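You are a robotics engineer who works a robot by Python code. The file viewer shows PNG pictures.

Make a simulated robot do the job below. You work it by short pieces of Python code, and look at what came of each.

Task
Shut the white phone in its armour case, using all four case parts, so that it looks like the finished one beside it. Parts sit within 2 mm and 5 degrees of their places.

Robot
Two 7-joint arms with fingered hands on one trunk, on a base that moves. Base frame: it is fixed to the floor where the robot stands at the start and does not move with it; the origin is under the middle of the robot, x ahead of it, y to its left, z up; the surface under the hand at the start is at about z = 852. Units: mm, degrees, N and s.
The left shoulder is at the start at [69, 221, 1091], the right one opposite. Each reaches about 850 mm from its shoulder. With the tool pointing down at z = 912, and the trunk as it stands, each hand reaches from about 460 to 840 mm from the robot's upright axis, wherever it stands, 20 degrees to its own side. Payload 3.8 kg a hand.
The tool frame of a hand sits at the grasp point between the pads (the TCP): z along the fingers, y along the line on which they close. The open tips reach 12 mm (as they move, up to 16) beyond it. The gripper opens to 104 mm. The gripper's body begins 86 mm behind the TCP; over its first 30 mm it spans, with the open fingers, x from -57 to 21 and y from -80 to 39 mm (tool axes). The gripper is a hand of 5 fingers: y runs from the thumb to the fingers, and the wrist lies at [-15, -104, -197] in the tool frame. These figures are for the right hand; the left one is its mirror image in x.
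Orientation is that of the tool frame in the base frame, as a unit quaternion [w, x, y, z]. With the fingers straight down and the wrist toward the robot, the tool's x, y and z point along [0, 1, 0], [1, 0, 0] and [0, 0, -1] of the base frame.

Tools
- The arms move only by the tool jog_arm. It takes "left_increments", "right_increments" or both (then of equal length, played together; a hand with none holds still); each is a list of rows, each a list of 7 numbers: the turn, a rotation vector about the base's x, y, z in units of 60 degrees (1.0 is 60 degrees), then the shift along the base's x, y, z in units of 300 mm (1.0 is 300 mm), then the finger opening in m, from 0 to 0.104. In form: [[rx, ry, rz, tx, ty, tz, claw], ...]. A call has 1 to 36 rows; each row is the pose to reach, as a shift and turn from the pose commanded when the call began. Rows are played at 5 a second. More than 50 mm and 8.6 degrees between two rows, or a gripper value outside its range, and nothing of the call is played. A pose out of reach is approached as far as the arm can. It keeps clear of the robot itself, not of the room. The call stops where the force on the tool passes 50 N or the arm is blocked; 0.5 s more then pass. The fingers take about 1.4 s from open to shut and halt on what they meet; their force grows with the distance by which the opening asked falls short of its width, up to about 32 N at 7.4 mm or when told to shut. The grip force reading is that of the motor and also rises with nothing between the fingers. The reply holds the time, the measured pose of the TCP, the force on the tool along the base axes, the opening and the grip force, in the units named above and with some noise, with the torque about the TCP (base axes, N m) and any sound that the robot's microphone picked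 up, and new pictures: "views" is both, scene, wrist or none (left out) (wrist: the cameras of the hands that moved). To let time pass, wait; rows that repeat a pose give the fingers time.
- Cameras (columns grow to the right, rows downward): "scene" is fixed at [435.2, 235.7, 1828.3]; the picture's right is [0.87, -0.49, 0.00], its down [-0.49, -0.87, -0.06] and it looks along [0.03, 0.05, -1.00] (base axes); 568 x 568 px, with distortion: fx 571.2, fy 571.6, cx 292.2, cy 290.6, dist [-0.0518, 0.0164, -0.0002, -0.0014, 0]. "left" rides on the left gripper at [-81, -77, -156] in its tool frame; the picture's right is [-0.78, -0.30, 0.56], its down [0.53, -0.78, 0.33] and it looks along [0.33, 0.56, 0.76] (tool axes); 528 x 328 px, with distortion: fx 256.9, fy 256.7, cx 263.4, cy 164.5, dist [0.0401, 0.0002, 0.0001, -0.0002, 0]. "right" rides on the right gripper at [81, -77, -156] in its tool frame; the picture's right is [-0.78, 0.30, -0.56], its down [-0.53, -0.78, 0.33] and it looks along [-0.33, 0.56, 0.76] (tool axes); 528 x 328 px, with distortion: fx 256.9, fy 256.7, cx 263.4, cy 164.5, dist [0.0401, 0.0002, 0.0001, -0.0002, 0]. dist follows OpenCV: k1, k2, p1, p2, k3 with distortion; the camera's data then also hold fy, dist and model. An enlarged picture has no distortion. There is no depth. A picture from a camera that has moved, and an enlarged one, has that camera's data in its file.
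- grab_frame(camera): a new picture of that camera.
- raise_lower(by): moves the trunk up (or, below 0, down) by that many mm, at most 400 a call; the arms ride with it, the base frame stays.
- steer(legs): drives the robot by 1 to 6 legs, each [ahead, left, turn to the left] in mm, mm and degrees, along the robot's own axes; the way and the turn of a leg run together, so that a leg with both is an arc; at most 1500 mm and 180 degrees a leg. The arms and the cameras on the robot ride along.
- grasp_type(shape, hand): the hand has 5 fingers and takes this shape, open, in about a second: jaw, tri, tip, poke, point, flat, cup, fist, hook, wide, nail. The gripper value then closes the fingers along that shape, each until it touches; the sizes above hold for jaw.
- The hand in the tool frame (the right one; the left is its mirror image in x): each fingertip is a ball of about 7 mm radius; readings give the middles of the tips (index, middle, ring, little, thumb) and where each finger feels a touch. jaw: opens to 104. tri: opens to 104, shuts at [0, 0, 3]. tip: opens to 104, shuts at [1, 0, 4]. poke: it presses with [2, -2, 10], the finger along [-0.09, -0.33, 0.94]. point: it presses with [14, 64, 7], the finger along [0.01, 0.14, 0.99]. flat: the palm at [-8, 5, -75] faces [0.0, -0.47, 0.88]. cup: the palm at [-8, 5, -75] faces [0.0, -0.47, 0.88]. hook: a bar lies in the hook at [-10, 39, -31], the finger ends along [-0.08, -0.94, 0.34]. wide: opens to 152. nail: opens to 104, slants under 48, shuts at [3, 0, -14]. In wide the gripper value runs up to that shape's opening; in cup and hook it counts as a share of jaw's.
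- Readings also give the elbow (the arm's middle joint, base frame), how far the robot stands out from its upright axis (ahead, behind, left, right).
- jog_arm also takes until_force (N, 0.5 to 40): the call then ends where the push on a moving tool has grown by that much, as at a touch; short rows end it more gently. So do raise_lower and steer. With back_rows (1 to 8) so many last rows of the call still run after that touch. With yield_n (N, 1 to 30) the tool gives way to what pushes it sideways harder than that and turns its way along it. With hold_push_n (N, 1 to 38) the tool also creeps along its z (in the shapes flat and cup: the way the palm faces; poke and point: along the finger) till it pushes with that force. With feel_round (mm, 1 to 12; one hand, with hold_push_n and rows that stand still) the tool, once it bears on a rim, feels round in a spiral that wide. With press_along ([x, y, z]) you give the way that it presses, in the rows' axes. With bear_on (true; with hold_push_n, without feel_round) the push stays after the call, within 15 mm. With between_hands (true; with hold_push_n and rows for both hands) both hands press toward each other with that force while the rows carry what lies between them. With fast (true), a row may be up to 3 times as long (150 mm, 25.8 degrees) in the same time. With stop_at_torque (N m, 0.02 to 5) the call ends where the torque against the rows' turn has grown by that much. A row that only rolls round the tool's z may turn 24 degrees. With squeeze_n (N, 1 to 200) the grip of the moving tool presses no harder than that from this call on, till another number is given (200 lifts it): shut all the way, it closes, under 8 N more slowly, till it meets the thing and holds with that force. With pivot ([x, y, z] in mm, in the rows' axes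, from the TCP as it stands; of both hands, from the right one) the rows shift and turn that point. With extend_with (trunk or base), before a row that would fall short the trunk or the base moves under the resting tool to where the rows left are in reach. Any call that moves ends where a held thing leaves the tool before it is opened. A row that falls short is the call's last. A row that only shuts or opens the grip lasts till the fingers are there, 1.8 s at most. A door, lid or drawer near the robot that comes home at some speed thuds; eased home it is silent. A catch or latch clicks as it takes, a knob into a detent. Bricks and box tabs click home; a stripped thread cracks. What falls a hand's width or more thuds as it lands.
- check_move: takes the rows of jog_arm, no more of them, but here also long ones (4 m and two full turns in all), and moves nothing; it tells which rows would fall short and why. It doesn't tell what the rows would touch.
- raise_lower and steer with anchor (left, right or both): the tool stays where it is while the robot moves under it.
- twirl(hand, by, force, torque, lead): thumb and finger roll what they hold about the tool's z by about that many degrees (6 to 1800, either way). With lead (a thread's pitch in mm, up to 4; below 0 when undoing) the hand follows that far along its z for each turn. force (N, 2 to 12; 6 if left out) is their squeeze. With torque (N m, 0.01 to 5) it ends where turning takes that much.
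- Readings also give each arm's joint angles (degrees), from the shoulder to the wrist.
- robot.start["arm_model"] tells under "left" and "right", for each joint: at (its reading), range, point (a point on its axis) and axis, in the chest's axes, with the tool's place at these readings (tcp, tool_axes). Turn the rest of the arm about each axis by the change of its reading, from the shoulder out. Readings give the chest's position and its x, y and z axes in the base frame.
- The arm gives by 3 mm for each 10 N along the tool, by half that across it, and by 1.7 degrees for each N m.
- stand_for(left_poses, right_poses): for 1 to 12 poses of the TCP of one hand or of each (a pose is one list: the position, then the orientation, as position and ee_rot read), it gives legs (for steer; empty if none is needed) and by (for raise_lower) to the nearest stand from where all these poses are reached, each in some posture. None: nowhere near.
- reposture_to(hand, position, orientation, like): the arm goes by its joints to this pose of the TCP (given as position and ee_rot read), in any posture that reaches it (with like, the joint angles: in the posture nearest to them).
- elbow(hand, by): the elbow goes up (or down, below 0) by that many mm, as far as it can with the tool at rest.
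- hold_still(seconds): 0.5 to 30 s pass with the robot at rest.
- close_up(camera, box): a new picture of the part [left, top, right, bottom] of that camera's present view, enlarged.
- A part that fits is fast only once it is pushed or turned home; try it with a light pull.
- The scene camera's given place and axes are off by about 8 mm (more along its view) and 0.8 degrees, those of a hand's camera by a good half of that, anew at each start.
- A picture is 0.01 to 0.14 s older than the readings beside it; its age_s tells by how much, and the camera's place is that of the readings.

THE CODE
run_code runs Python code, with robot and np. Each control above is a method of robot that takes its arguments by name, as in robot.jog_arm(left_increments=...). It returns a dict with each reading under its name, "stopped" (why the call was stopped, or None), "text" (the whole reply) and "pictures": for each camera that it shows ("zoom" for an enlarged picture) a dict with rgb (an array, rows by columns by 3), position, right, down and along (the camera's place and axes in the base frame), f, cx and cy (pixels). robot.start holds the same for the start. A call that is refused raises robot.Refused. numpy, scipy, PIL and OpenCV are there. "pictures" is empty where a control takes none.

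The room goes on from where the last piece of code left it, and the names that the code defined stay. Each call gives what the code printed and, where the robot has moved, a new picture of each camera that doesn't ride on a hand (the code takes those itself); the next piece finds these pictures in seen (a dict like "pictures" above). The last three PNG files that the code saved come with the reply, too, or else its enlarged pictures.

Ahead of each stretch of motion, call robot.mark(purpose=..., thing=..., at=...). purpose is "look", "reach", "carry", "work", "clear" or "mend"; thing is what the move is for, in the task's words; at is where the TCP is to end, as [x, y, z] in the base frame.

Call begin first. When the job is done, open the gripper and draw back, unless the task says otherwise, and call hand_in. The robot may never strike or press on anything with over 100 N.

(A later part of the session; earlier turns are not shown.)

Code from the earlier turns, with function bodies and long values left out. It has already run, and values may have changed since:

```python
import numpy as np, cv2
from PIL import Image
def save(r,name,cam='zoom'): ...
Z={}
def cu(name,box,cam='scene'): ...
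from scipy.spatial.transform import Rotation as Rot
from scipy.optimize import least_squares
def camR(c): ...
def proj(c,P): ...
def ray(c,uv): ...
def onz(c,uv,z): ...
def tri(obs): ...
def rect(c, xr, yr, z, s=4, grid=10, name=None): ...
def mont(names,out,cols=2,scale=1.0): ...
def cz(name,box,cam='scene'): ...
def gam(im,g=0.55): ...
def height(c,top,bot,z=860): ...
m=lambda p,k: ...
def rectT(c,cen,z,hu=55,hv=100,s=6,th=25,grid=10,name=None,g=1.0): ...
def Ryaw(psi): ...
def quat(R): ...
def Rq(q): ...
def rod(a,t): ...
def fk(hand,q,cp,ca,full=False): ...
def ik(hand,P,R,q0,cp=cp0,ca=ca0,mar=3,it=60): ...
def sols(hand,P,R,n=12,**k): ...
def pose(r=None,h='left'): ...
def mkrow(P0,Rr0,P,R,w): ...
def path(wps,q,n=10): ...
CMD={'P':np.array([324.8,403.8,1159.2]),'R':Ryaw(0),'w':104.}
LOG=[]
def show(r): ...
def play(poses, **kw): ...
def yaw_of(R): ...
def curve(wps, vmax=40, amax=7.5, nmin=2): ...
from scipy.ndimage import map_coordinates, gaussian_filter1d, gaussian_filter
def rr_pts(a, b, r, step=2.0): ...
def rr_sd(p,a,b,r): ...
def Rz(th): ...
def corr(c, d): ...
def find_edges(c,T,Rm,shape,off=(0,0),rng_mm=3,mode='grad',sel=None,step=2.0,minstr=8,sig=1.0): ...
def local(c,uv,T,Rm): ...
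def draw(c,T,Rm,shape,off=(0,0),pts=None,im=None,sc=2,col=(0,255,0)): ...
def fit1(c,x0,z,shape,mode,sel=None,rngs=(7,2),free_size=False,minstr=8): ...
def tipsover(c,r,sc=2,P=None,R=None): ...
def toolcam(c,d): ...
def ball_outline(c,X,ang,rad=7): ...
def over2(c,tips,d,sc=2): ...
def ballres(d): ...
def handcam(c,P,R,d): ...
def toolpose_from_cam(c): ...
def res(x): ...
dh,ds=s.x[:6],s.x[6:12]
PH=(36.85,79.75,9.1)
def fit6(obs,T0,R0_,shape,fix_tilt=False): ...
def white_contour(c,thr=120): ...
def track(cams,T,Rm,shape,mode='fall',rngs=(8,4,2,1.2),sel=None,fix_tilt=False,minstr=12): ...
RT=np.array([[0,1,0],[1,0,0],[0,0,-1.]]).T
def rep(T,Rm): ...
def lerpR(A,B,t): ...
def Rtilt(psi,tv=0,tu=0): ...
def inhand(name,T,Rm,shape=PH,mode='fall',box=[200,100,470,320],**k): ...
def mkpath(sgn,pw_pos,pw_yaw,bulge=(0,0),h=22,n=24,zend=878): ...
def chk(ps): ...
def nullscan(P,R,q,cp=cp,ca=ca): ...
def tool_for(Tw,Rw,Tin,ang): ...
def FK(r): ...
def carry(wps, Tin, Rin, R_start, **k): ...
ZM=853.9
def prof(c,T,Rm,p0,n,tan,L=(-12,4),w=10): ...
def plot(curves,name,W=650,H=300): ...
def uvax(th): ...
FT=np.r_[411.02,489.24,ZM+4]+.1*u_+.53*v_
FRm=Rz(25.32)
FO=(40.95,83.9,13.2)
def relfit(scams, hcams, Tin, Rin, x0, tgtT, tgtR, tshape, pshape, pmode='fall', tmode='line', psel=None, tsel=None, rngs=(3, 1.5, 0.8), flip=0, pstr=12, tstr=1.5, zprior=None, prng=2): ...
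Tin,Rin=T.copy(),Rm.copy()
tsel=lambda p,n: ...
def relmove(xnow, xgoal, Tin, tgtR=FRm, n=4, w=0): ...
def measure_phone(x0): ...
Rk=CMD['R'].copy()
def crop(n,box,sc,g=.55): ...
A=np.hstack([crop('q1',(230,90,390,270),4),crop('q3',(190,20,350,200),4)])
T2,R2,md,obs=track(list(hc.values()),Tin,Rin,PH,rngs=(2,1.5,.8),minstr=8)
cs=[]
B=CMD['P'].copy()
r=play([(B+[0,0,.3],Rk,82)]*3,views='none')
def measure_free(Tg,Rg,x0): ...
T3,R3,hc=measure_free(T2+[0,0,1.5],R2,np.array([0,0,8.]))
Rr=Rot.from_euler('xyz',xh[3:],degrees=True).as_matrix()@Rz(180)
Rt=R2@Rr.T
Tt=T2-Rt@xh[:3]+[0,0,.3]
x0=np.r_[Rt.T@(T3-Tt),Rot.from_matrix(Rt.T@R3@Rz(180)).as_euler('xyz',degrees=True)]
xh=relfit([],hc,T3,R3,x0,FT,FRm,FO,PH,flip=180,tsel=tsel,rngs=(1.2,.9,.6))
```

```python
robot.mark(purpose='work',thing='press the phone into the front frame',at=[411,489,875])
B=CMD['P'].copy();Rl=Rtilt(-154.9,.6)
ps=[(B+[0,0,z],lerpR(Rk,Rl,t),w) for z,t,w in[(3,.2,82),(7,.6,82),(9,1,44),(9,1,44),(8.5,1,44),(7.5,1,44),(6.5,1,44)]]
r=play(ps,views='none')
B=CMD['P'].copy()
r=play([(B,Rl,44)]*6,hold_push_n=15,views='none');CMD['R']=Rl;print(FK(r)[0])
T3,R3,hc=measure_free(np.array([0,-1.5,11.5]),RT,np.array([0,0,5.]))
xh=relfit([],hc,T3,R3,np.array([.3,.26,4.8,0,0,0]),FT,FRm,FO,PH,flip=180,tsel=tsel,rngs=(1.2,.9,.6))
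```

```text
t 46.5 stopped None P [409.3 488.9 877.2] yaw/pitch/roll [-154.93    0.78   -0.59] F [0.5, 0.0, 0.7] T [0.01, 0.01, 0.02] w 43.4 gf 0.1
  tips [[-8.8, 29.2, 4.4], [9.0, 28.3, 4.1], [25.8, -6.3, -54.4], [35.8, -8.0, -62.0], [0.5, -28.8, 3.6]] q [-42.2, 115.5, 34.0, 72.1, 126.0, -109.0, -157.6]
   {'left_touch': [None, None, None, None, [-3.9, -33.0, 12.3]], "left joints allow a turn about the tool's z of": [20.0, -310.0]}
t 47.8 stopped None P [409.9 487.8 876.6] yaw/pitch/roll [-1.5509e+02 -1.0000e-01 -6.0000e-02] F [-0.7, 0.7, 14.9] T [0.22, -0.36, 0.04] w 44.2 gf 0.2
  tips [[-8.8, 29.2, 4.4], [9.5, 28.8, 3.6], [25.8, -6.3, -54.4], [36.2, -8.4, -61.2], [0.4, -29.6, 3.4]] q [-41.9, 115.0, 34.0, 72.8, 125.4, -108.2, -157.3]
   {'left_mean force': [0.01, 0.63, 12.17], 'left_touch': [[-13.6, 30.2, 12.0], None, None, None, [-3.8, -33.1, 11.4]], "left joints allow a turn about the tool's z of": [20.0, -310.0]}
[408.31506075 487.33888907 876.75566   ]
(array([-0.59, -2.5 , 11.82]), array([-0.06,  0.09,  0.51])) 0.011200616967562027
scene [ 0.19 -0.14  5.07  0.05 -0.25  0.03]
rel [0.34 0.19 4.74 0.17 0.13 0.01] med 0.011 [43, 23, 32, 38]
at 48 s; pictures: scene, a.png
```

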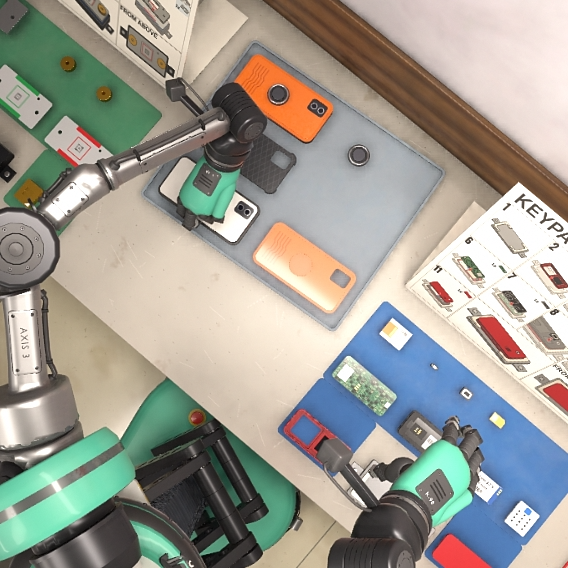

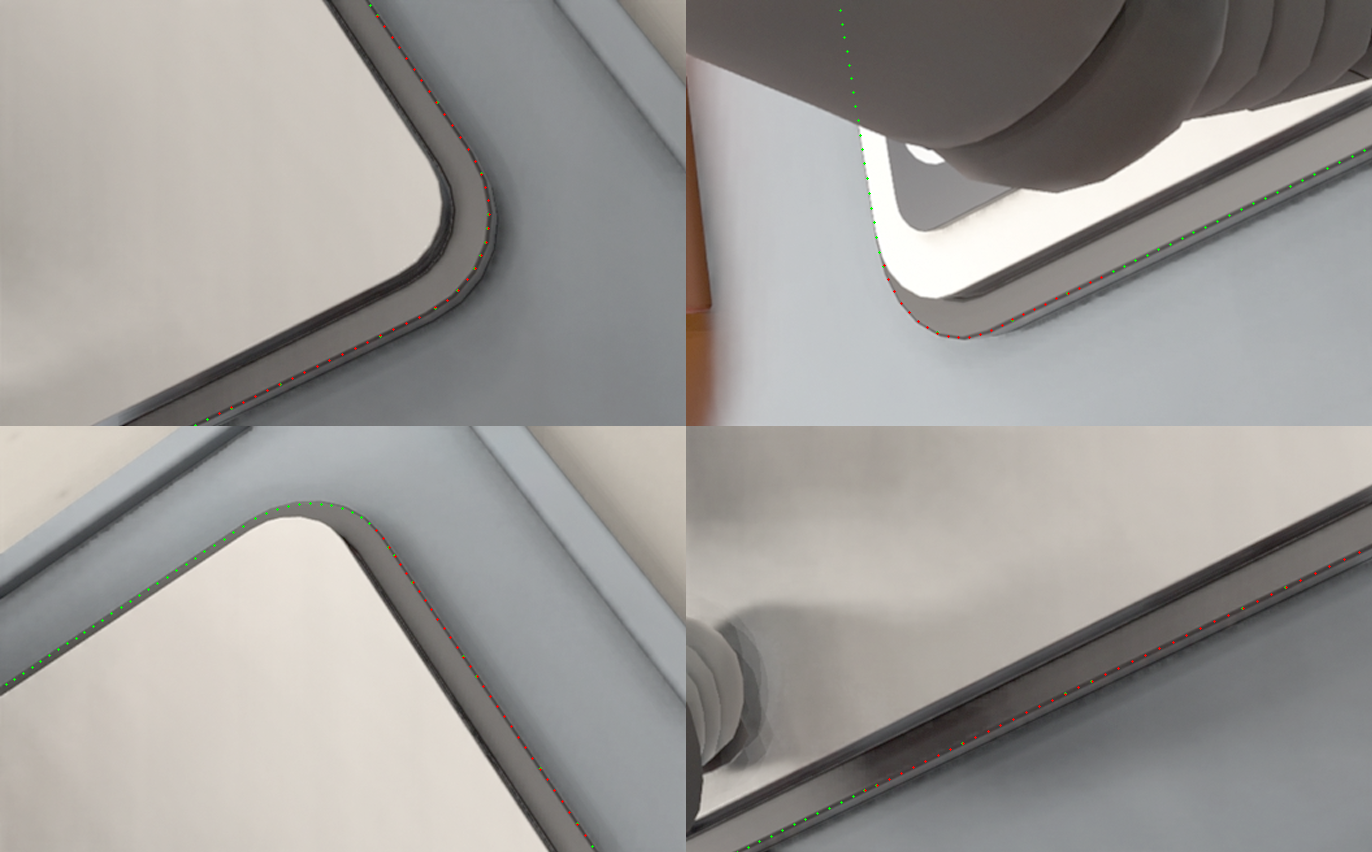

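```python
LB=(39.1,82.1,11)
def side(p,n): return (np.abs(p[:,1])<62)&(np.abs(n[:,0])>.99)|(np.abs(p[:,0])<22)&(np.abs(n[:,1])>.99)
xl,e,sd=fit1(corr(Z['liner'],ds),(507.5,536,25.3),ZM+6,LB,'rise',sel=side,rngs=(5,2,1),free_size=True);print(xl.round(2),len(e),sd)
xl2,e,sd=fit1(corr(Z['s18'],ds),xl[:3],ZM+6,xl[3:],'rise',sel=side,rngs=(3,2,1));print(xl2.round(2),len(e),sd)
robot.mark(purpose='reach',thing='black liner',at=[float(xl[0]),float(xl[1]),866])
P0_=CMD['P'].copy()
wp=[(P0_,-154.9,90),(P0_+[2,1,16],-150,90),(np.array([440,498,905.]),-60,90),(np.r_[xl[:2]+[.5,0],886],25.4,90)]
ps=[(P,Rtilt(yaw_of(R),.4),w if i>1 else 44) for i,(P,R,w) in enumerate(curve(wp,vmax=30,amax=7.8))]
print(len(ps),chk(ps))
r=play(ps,views='wrist');print(FK(r)[0]);save(r,'a.png','left')
cz('n1',[200,100,470,320],'left');Image.fromarray(gam(Z['n1']['rgb'],.7)).resize((1056,656)).save('b.png')
```

```text
[508.08 535.11  25.31  39.53  82.42  11.  ] 166 0.023586437098253043
[507.78 535.33  25.34  39.56  82.42  11.  ] 93 0.13042194524374734
26 left hand would fall short: row 26 (row 26: joint 1, 5 at its end (1 is at the shoulder); short by 3.0 mm and 242.0 degrees; another posture of the arm reaches the last pose; with extend_with the robot looks for a place from which the rows are in reach)
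t 53.5 stopped None P [508.3 536.8 877.4] yaw/pitch/roll [25.48 -0.34  0.33] F [0.2, 0.0, 0.6] T [0.04, 0.03, 0.01] w 91.2 gf 0.1
  tips [[-9.1, 51.5, 4.0], [9.2, 52.2, 4.1], [25.8, -6.3, -54.4], [36.2, -8.4, -61.2], [0.3, -53.6, 3.2]] q [-25.5, 83.2, 38.5, 100.9, 63.2, -61.0, 37.3]
   {"left joints allow a turn about the tool's z of": [110.0, -150.0]}
[507.87739294 536.98091125 878.01153534]
at 54 s; pictures: scene, a.png, b.png
```

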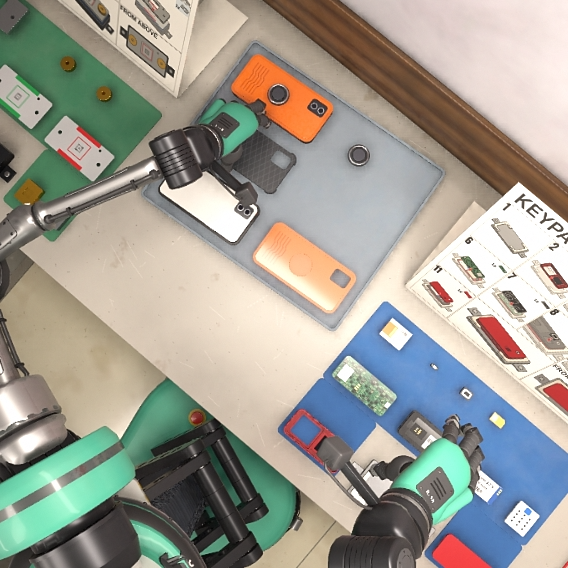

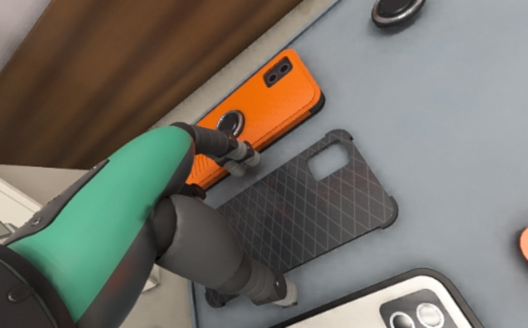

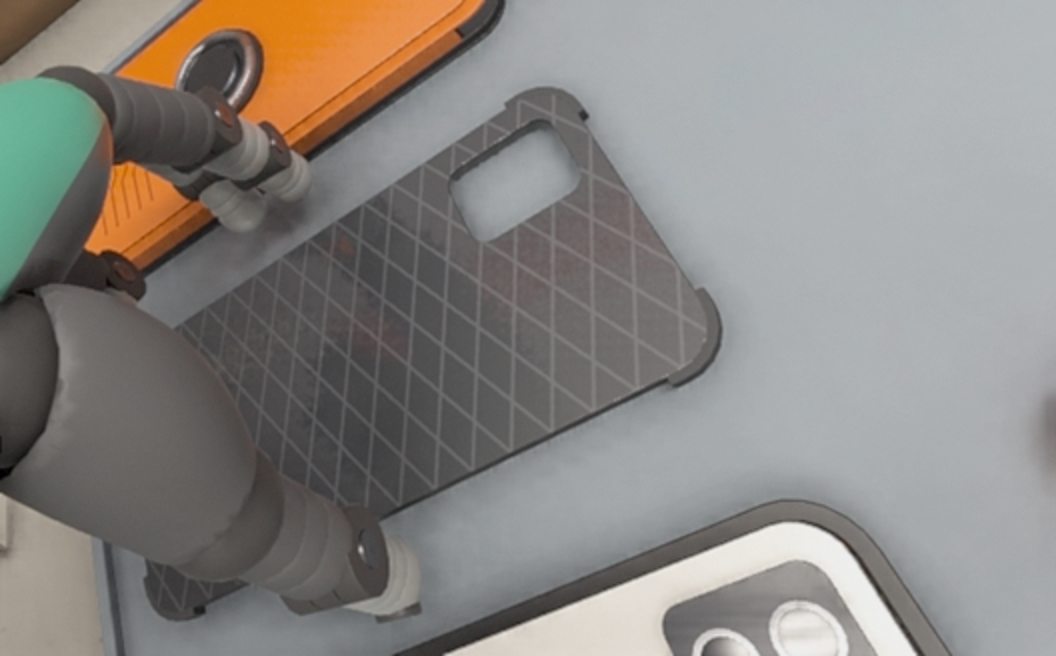

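```python
CMD['P']=FK(r)[0].copy();rL=r
cz('n2',[310,115,420,195],'left');cz('n3',[335,170,423,250],'left');cz('n4',[192,275,280,328],'left');cz('n5',[212,140,330,215],'left');cz('n6',[280,215,380,280],'left');cz('n7',[255,255,343,315],'left')
mont(['n2','n3','n4','n5','n6','n7'],'a.png',2,1.25)
Image.fromarray(gam(np.array(Image.open('a.png')),0.7)).save('a.png')
c=corr(Z['liner'],ds);LT=np.r_[xl[:2],ZM+6.2];LR=Rz(xl[2])
cs=[]
for (p0,n,tan,L) in [((39,0),(1,0),(0,1),(-4,5)),((-39,0),(-1,0),(0,1),(-4,5)),((0,82),(0,1),(1,0),(-4,5)),((-10,-82),(0,-1),(1,0),(-4,5)),((21,-59),(1,0),(0,1),(-15,15)),((21,-59),(0,1),(1,0),(-20,20))]:
    ts,g=prof(c,LT,LR,p0,n,tan,L=L,w=5);cs.append((str(n),[(ts+np.dot(p0,n),g)]))
plot(cs,'b.png')
print((c['position']-LT)@LR)
```

```text
[-192.85207268 -238.82937504  957.87120097]
at 54 s; pictures: a.png, b.png
```

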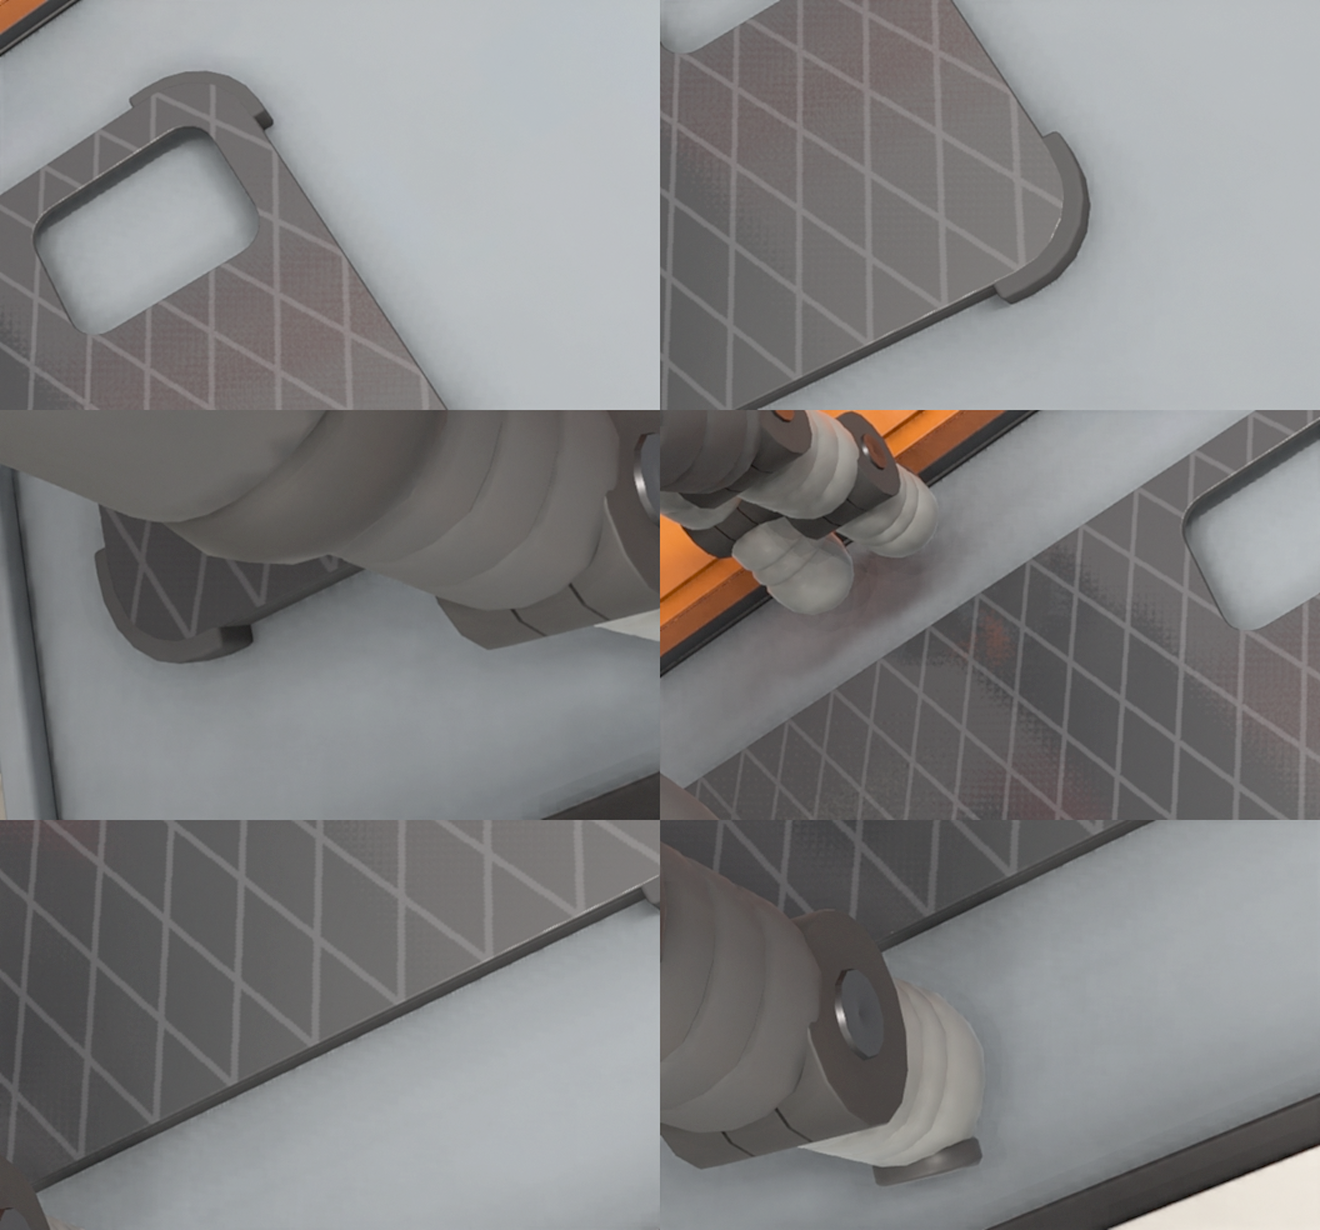

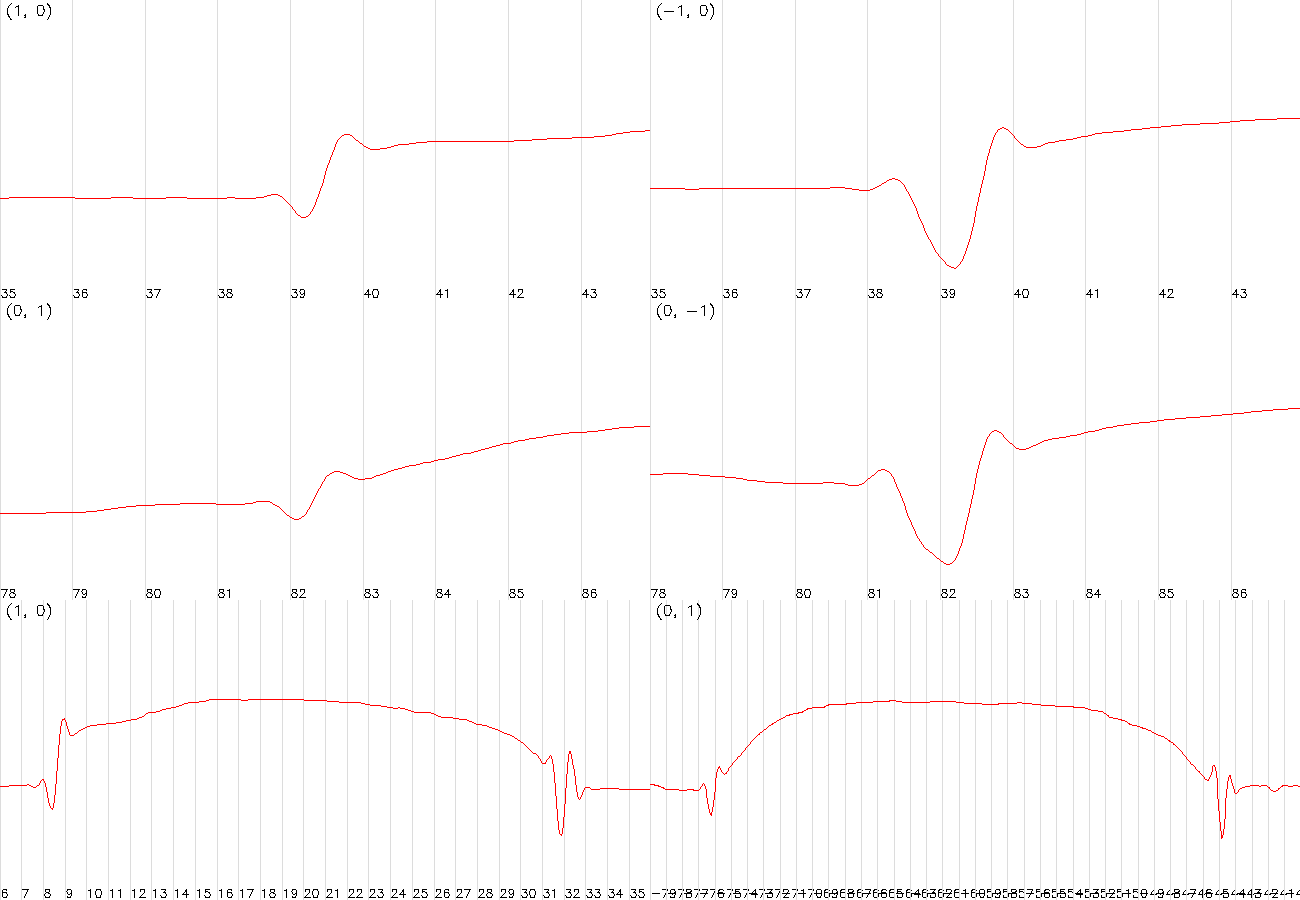

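```python
ul,vl=uvax(xl[2]);LT=np.r_[xl[:2],ZM+6.1]+.42*ul+.45*vl
LB=(39.05,81.9,11.2);LH=(11.7,15.7,4.5);LHo=(19.9,-59.8)
SS=5
gu=np.arange(-42,42,1/SS);gv=np.arange(-85,85,1/SS);GU,GV=np.meshgrid(gu,gv,indexing='ij');GP=np.stack([GU,GV,0*GU],-1)
def rectP(c,T,Rm):
    uv=proj(c,T+GP@Rm.T).astype(np.float32);H,W=c['rgb'].shape[:2]
    ok=(uv[...,0]>1)&(uv[...,0]<W-2)&(uv[...,1]>1)&(uv[...,1]<H-2)
    g=cv2.remap(c['rgb'].astype(np.float32).mean(2),uv[...,0],uv[...,1],cv2.INTER_CUBIC)
    g=np.log(np.maximum(g,1)+10);return np.clip(gaussian_filter(g,.3*SS)-gaussian_filter(g,1.0*SS),-.08,.08).astype(np.float32),ok
TPL,_=rectP(corr(Z['liner'],ds),LT,LR)
TM=(rr_sd(GP[...,:2],*LB)<-2.5)&(rr_sd(GP[...,:2]-LHo,*LH)>2.5)
def gridmatch(c,T,Rm,srch=2.5,h=6,thr=.7):
    G,ok=rectP(c,T,Rm);hs=int(h*SS);m=int(srch*SS);out=[]
    for i in range(hs+m,G.shape[0]-hs-m,SS*4):
        for j in range(hs+m,G.shape[1]-hs-m,SS*5):
            if not TM[i-hs:i+hs,j-hs:j+hs].all() or not ok[i-hs-m:i+hs+m,j-hs-m:j+hs+m].all(): continue
            M=cv2.matchTemplate(G[i-hs-m:i+hs+m,j-hs-m:j+hs+m],TPL[i-hs:i+hs,j-hs:j+hs],cv2.TM_CCOEFF_NORMED)
            a,b=np.unravel_index(M.argmax(),M.shape)
            if M[a,b]<thr or a in(0,2*m) or b in(0,2*m): continue
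            da=.5*(M[a-1,b]-M[a+1,b])/(M[a-1,b]-2*M[a,b]+M[a+1,b]);db=.5*(M[a,b-1]-M[a,b+1])/(M[a,b-1]-2*M[a,b]+M[a,b+1])
            p=np.array([gu[i],gv[j],0]);q=p+np.array([a+da-m,b+db-m,0])/SS
            out.append(np.r_[p[:2],proj(c,T+Rm@q)])
    return np.array(out).reshape(-1,4)
def trackgrid(cams,T,Rm,its=(3,2,1.2),zfix=None,tiltw=.01):
    for sr in its:
        obs=[(c,gridmatch(c,T,Rm,sr)) for c in cams];obs=[o for o in obs if len(o[1])]
        T0,R0_=T,Rm
        def f(y):
            Rr=Rot.from_rotvec(np.radians(y[3:])).as_matrix()@R0_
            return np.r_[np.concatenate([(local(c,e[:,2:],T0+y[:3],Rr)-e[:,:2]).ravel() for c,e in obs]),y[3:5]*tiltw,y[2]*(zfix or 0)]
        s=least_squares(f,np.zeros(6),loss='cauchy',f_scale=.1*sr)
        T,Rm=T0+s.x[:3],Rot.from_rotvec(np.radians(s.x[3:])).as_matrix()@R0_
    return T,Rm,np.median(np.abs(s.fun)),[len(e) for c,e in obs]
Pn,Rn=FK(r);T=Rn.T@(LT+[0,0,1.2]-Pn);Rm=Rn.T@LR;print(rep(T,Rm))
hc=[toolcam(Z[n],dh) for n in('n1','n2','n3','n5','n6')]
T,Rm,md,n=trackgrid(hc,T,Rm);print(rep(T,Rm),md,n)
c=toolcam(Z['n1'],dh);im=draw(dict(c,rgb=gam(c['rgb'],.7)),T,Rm,LB);im=draw(c,T,Rm,LH,off=LHo,im=im);Image.fromarray(im).save('a.png')
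```

```text
(array([-1.36, -0.3 , 16.81]), array([-0.11,  0.35, -0.1 ]))
(array([-0.42,  1.62, 17.55]), array([0.01, 0.75, 0.01])) 0.02880554462644369 [261, 3, 40, 60, 15]
at 54 s; pictures: a.png
```

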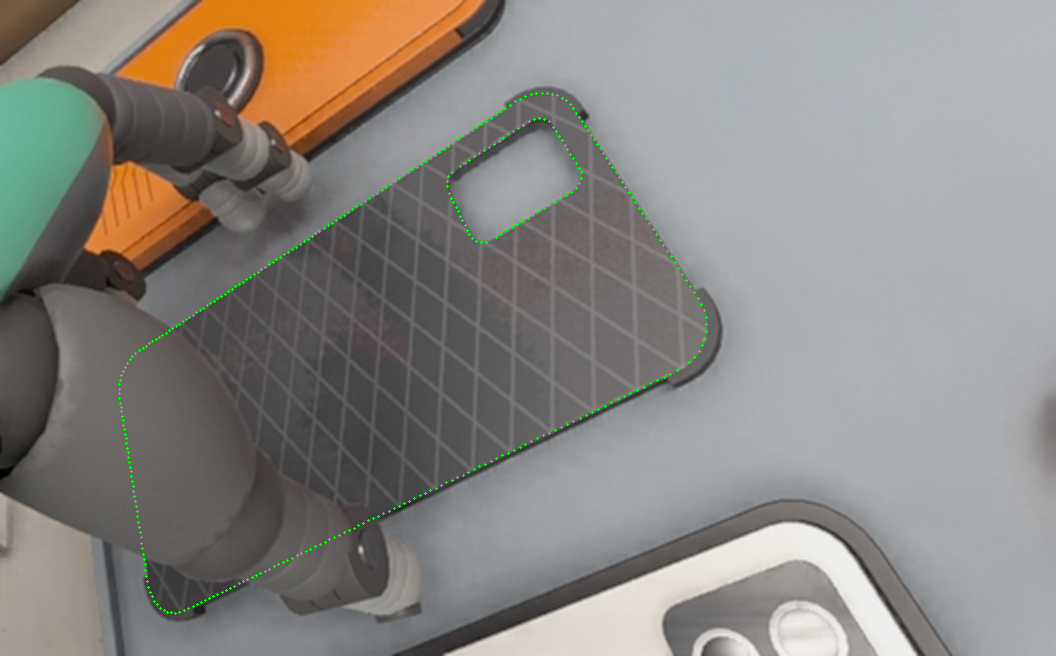

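```python
Rn=CMD['R'].copy();Pg,Rg=tool_for(CMD['P']+Rn@T,Rn@Rm,(0,-.6,6.0),(0,.2,.3))
B=CMD['P'].copy()
ps=[(B+(Pg-B)*np.array([t2,t2,t]),lerpR(Rn,Rg,t2),90) for t,t2 in[(.2,.5),(.5,1),(.8,1),(1,1)]]
r=play(ps,views='none')
B=CMD['P'].copy()
r=play([(B,Rg,90)]*3+[(B,Rg,0)]*3,squeeze_n=7,hold_push_n=3,views='none');CMD['R']=Rg
def liner_in(T,Rm,its=(3,2,1.2)):
    cz('n1',[200,100,470,320],'left');cz('n5',[212,140,300,195],'left');cz('n7',[245,245,333,300],'left')
    T,Rm,md,n=trackgrid([toolcam(Z['n1'],dh)],T,Rm,its);print('liner in hand',rep(T,Rm),round(md,3),n)
    c=toolcam(Z['n1'],dh);im=draw(dict(c,rgb=gam(c['rgb'],.7)),T,Rm,LB);Image.fromarray(im).save('a.png')
    Image.fromarray(gam(np.hstack([Z['n5']['rgb'],Z['n7']['rgb']]),.7)).save('b.png');return T,Rm
T,Rm=liner_in(np.array([0,-.6,5.5]),RT)
```

```text
t 54.6 stopped None P [510.5 536.6 866.6] yaw/pitch/roll [25.07 -0.06  0.1 ] F [-0.8, 0.0, 0.1] T [0.03, -0.04, 0.03] w 91.1 gf 0.1
  tips [[-9.1, 51.5, 4.0], [9.2, 52.2, 4.1], [25.8, -6.3, -54.4], [36.2, -8.4, -61.2], [0.3, -53.6, 3.2]] q [-26.1, 84.3, 36.7, 99.9, 63.6, -58.6, 37.8]
   {'left_touch': [None, [12.6, 53.0, 12.1], None, None, None], "left joints allow a turn about the tool's z of": [110.0, -140.0]}
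t 56.4 stopped None P [510.8 536.7 866.1] yaw/pitch/roll [25.07 -0.34  0.33] F [0.0, 1.5, 2.9] T [0.11, -0.1, -0.02] w 78.0 gf 0.1
  tips [[-9.3, 43.3, 3.7], [8.5, 46.8, 3.1], [25.8, -6.3, -54.4], [36.2, -8.4, -61.2], [0.1, -48.2, 3.5]] q [-26.1, 84.2, 36.6, 100.0, 63.2, -58.3, 38.0]
   {'left_mean force': [0.46, 0.25, 2.37], 'left_touch': [[-8.7, 36.3, 5.6], [11.4, 47.5, 12.2], None, None, [-0.4, -41.8, 7.1]], "left joints allow a turn about the tool's z of": [110.0, -140.0]}
liner in hand (array([ 0.62, -1.22,  5.23]), array([-0.06,  0.63,  0.26])) 0.011 [243]
at 56 s; pictures: scene, a.png, b.png
```

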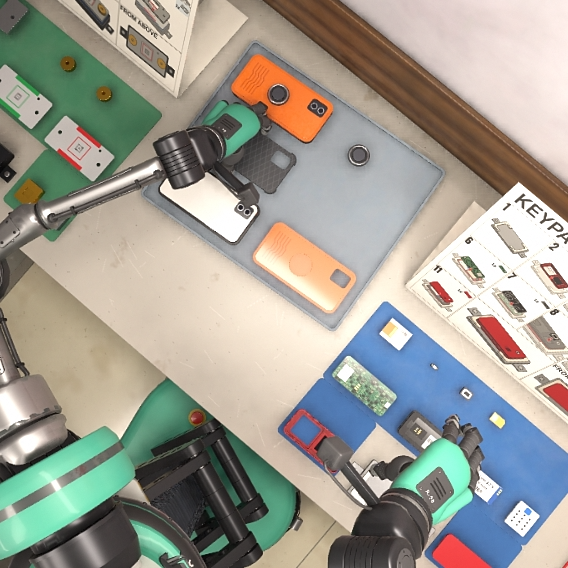

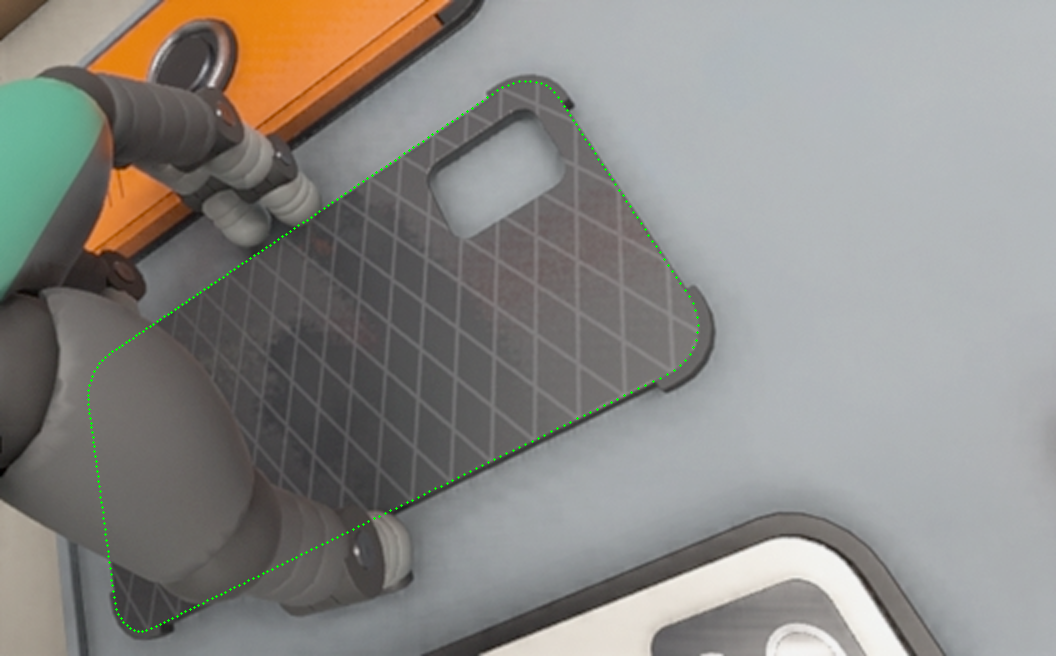

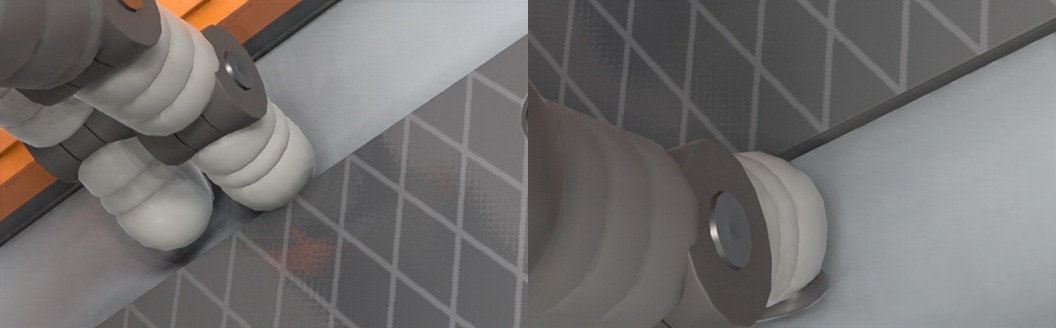

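```python
B=CMD['P'].copy()
r=play([(B,Rg,0)]*4,hold_push_n=1.5,views='none');CMD['R']=Rg
T,Rm=liner_in(T,Rm)
```

```text
t 57.7 stopped None P [509.6 535.6 867.2] yaw/pitch/roll [25.07  0.04  0.16] F [1.2, 0.3, 2.3] T [-0.02, 0.07, 0.02] w 75.6 gf 5.0
  tips [[-9.0, 41.5, 4.6], [8.2, 40.7, 4.0], [25.1, -6.6, -57.8], [36.5, -8.2, -63.4], [-0.3, -46.8, 4.0]] q [-26.0, 84.1, 36.7, 100.1, 63.5, -58.8, 37.8]
   {'left_mean force': [0.9, 0.36, 2.38], 'left_touch': [[-8.3, 36.2, 7.2], [8.7, 36.8, 7.3], None, None, [-0.2, -42.2, 7.3]], "left joints allow a turn about the tool's z of": [110.0, -140.0]}
liner in hand (array([ 0.72, -1.61,  6.31]), array([-0.05,  0.4 ,  0.49])) 0.01 [240]
at 58 s; pictures: scene, a.png, b.png
```

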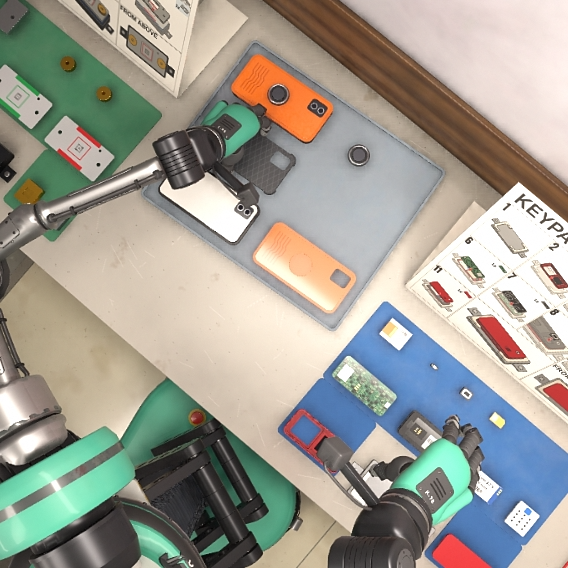

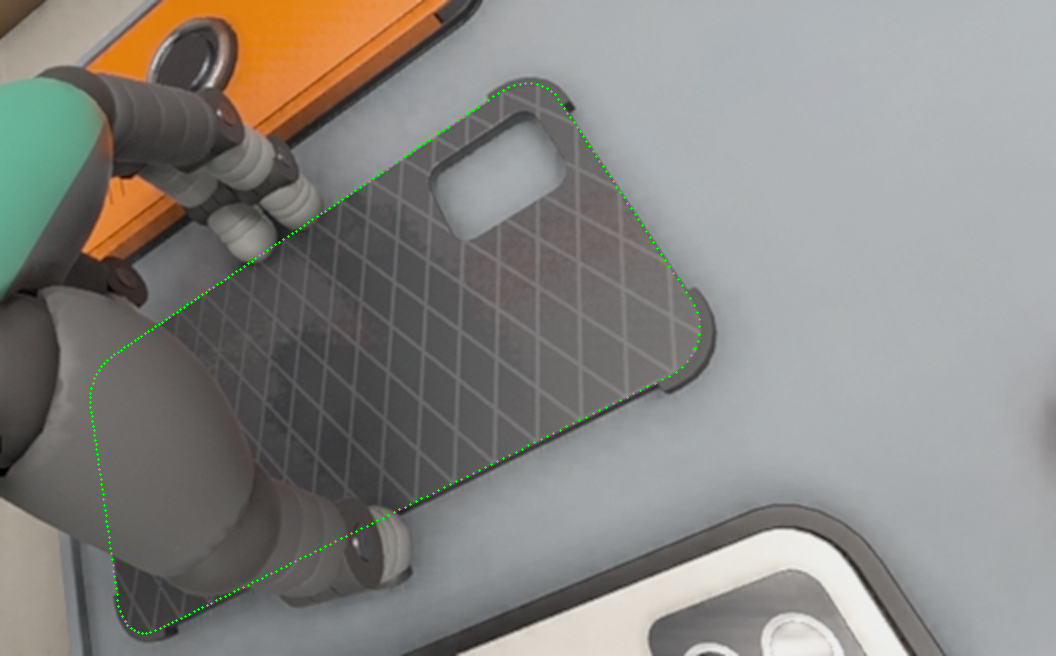

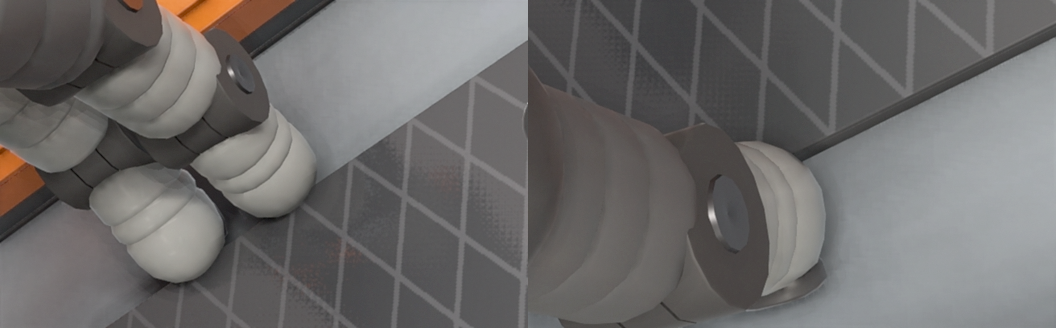

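```python
B=CMD['P'].copy()
r=play([(B+[0,0,z],Rg,0) for z in(.6,1.2,1.8,2.4,3,3.4,3.4,3.4,3.4)],squeeze_n=9,views='none')
T,Rm=liner_in(T+[0,0,2],Rm)
```

```text
t 59.7 stopped None P [510.6 536.7 872.2] yaw/pitch/roll [25.07 -0.06  0.1 ] F [0.1, 0.3, 3.2] T [-0.03, 0.01, 0.01] w 60.2 gf 9.0
  tips [[-9.1, 35.3, 4.6], [9.1, 37.4, 3.4], [24.4, -5.2, -64.0], [37.1, -6.7, -70.4], [-0.3, -39.4, 3.0]] q [-25.6, 84.1, 37.0, 100.0, 63.7, -59.3, 37.5]
   {'left_mean force': [0.76, 0.33, 2.96], 'left_touch': [[-10.9, 34.4, 11.4], [6.3, 35.8, 10.9], None, None, [3.7, -42.1, 11.0]], "left joints allow a turn about the tool's z of": [110.0, -140.0]}
liner in hand (array([ 0.23, -2.32,  9.93]), array([-0.03,  0.41,  0.45])) 0.01 [238]
at 60 s; pictures: scene, a.png, b.png
```

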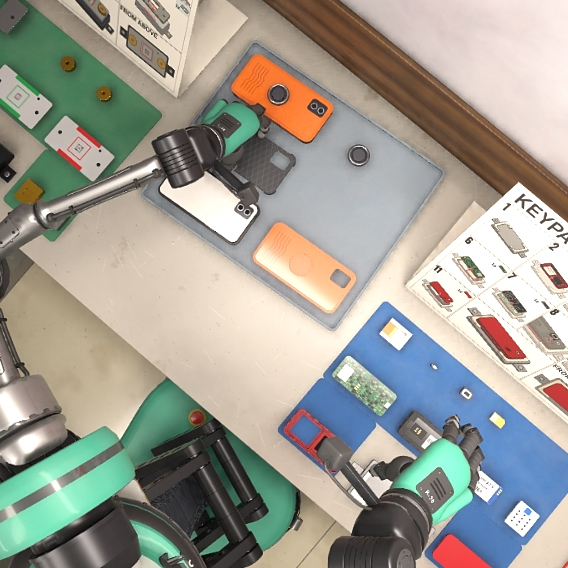

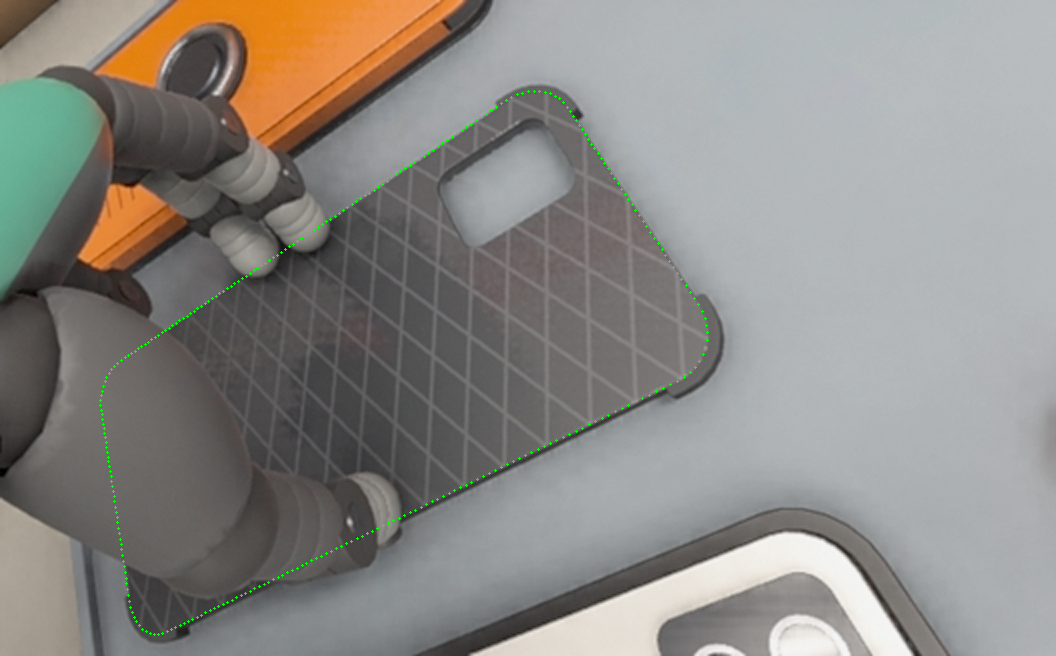

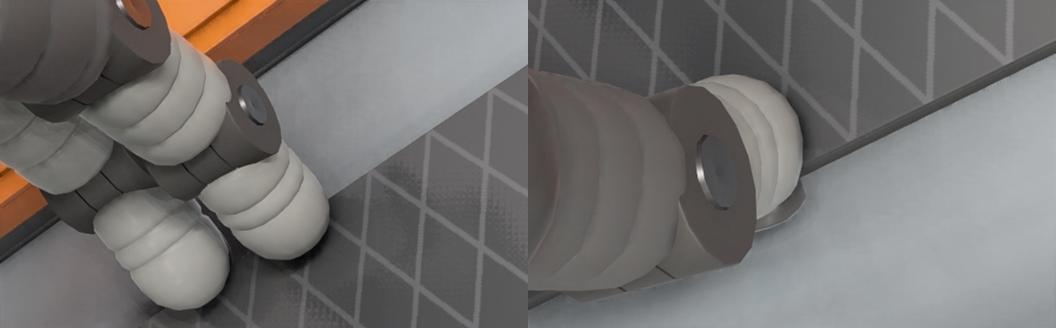

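```python
robot.mark(purpose='carry',thing='black liner onto the phone',at=[411,489,876])
B=CMD['P'].copy()
r=play([(B+[0,0,z],Rg,0) for z in(.7,1.5,2.5,4,5.5,6)],views='none')
T,Rm=liner_in(T,Rm)
```

```text
t 61.1 stopped None P [511.1 537.5 874.6] yaw/pitch/roll [25.07 -0.06  0.1 ] F [0.6, 0.2, 0.0] T [0.01, -0.02, 0.02] w 60.8 gf 9.0
  tips [[-9.2, 34.4, 4.5], [8.3, 36.3, 4.6], [25.1, -4.6, -64.3], [36.8, -5.2, -70.0], [-0.3, -39.4, 3.0]] q [-25.3, 84.2, 37.3, 99.9, 64.1, -59.9, 37.1]
   {'left_touch': [[-10.7, 34.9, 11.3], [6.2, 35.7, 11.4], None, None, [5.0, -42.4, 11.4]], "left joints allow a turn about the tool's z of": [110.0, -150.0]}
liner in hand (array([ 0.13, -2.69, 10.09]), array([0.43, 0.39, 0.41])) 0.009 [238]
at 61 s; pictures: scene, a.png, b.png
```

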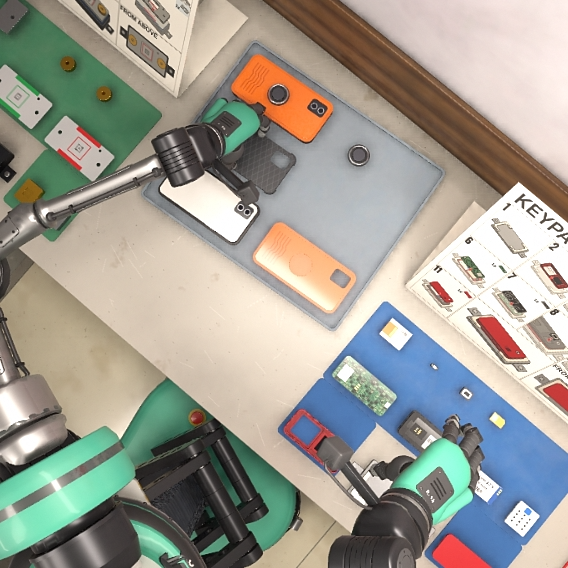

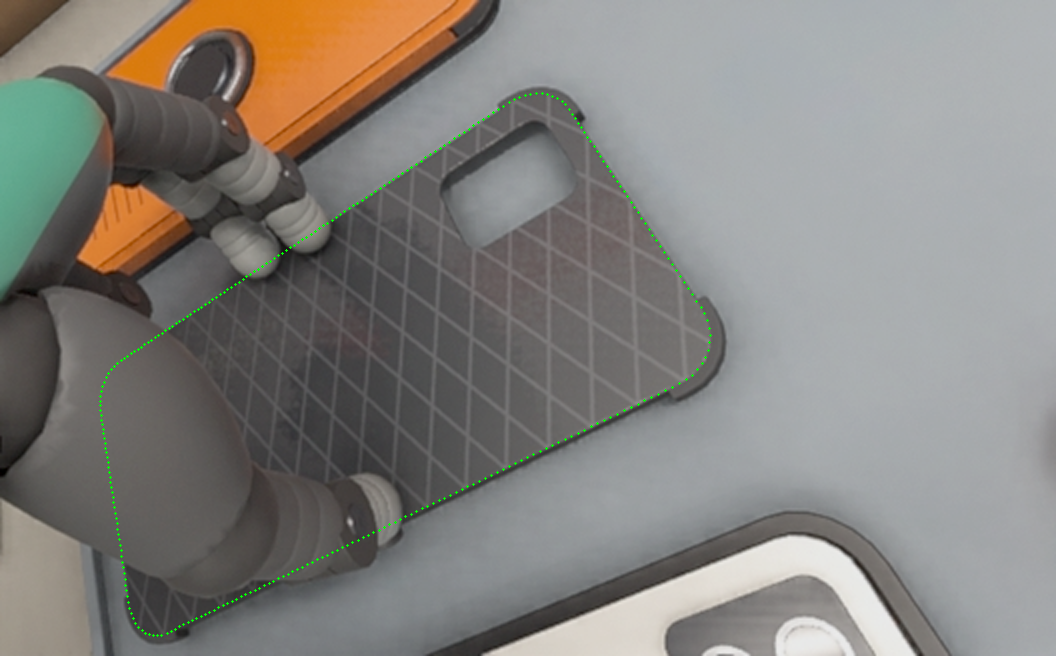

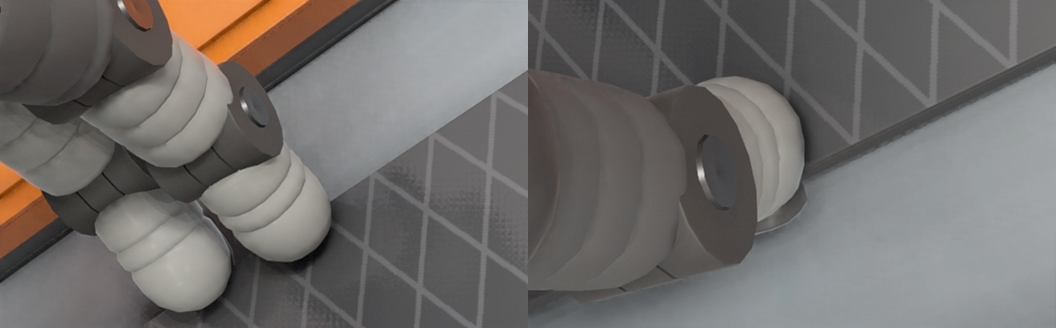

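```python
Tin,Rin=T.copy(),Rm.copy()
cz('s20',[153,143,273,263]);PZ=ZM+8.9
xp,e,sd=fit1(corr(Z['s20'],ds),np.r_[FT[:2],25.3],PZ,PH,'fall',rngs=(3,1.5,.8),minstr=12);print(xp.round(2),len(e),sd,FRm.T@(np.r_[xp[:2],PZ]-FT))
PT=np.r_[xp[:2],PZ];PR=Rz(xp[2])
# where the liner is now, in the scene camera's terms
Pn,Rn=FK(r);Cl=Pn+Rn@Tin;print('liner by FK',Cl)
C0=CMD['P']+CMD['R']@Tin;y0=Rot.from_matrix(CMD['R']@Rin).as_euler('xyz',degrees=True)[2];print(C0,y0)
off=C0-Cl
Cf=np.r_[PT[:2]+[.6,.3],PZ+1.2+6.1+3.5]+off
ps=carry([(C0,y0),(np.r_[(C0*.93+Cf*.07)[:2],Cf[2]+3],25.4),(np.r_[(C0*.15+Cf*.85)[:2],Cf[2]+3],25.35),(Cf,25.33)],Tin,Rin,CMD['R'],vmax=11,amax=5)
t=chk(ps);print(len(ps),t);print(np.array([p[0] for p in ps])[::2].round(1))
if t.startswith('every'): 
    r=play(ps,views='none');T,Rm=liner_in(Tin,Rin);print(FK(r)[0])
    cz('s21',[153,143,273,263]);Image.fromarray(gam(Z['s21']['rgb'],.7)).save('c.png')
```

```text
[411.08 489.82  25.35  36.85  79.75   9.1 ] 150 0.06918616842593066 [ 0.1981136  -0.02909319  4.9       ]
liner by FK [508.13809941 536.64766172 864.411668  ]
[507.08348399 534.56791196 866.51372516] 25.520579864018067
13 every row is in reach
[[507.8 534.8 881.2]
 [497.2 529.7 888.8]
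 [480.  521.4 888.8]
 [459.6 511.6 888.8]
 [438.7 501.5 888.8]
 [420.9 492.9 887.9]
 [413.  489.1 885.8]]
t 64.2 stopped None P [414.7 491.6 885.2] yaw/pitch/roll [25.07 -0.54 -0.21] F [1.0, 0.6, 0.5] T [-0.01, 0.0, -0.02] w 60.5 gf 9.0
  tips [[-9.2, 34.4, 4.5], [8.3, 36.3, 4.6], [25.1, -4.6, -64.3], [36.8, -5.2, -70.0], [-0.3, -39.4, 3.0]] q [-27.6, 58.6, 51.9, 124.9, 53.9, -77.9, 33.1]
   {'left_touch': [[-11.6, 34.9, 11.1], [6.3, 34.3, 12.0], None, None, [4.7, -42.1, 10.5]], "left joints allow a turn about the tool's z of": [200.0, -160.0]}
liner in hand (array([ 0.11, -2.69, 10.17]), array([0.59, 0.34, 0.36])) 0.008 [240]
[413.89453851 490.50972912 884.80906775]
at 64 s; pictures: scene, a.png, b.png, c.png
```

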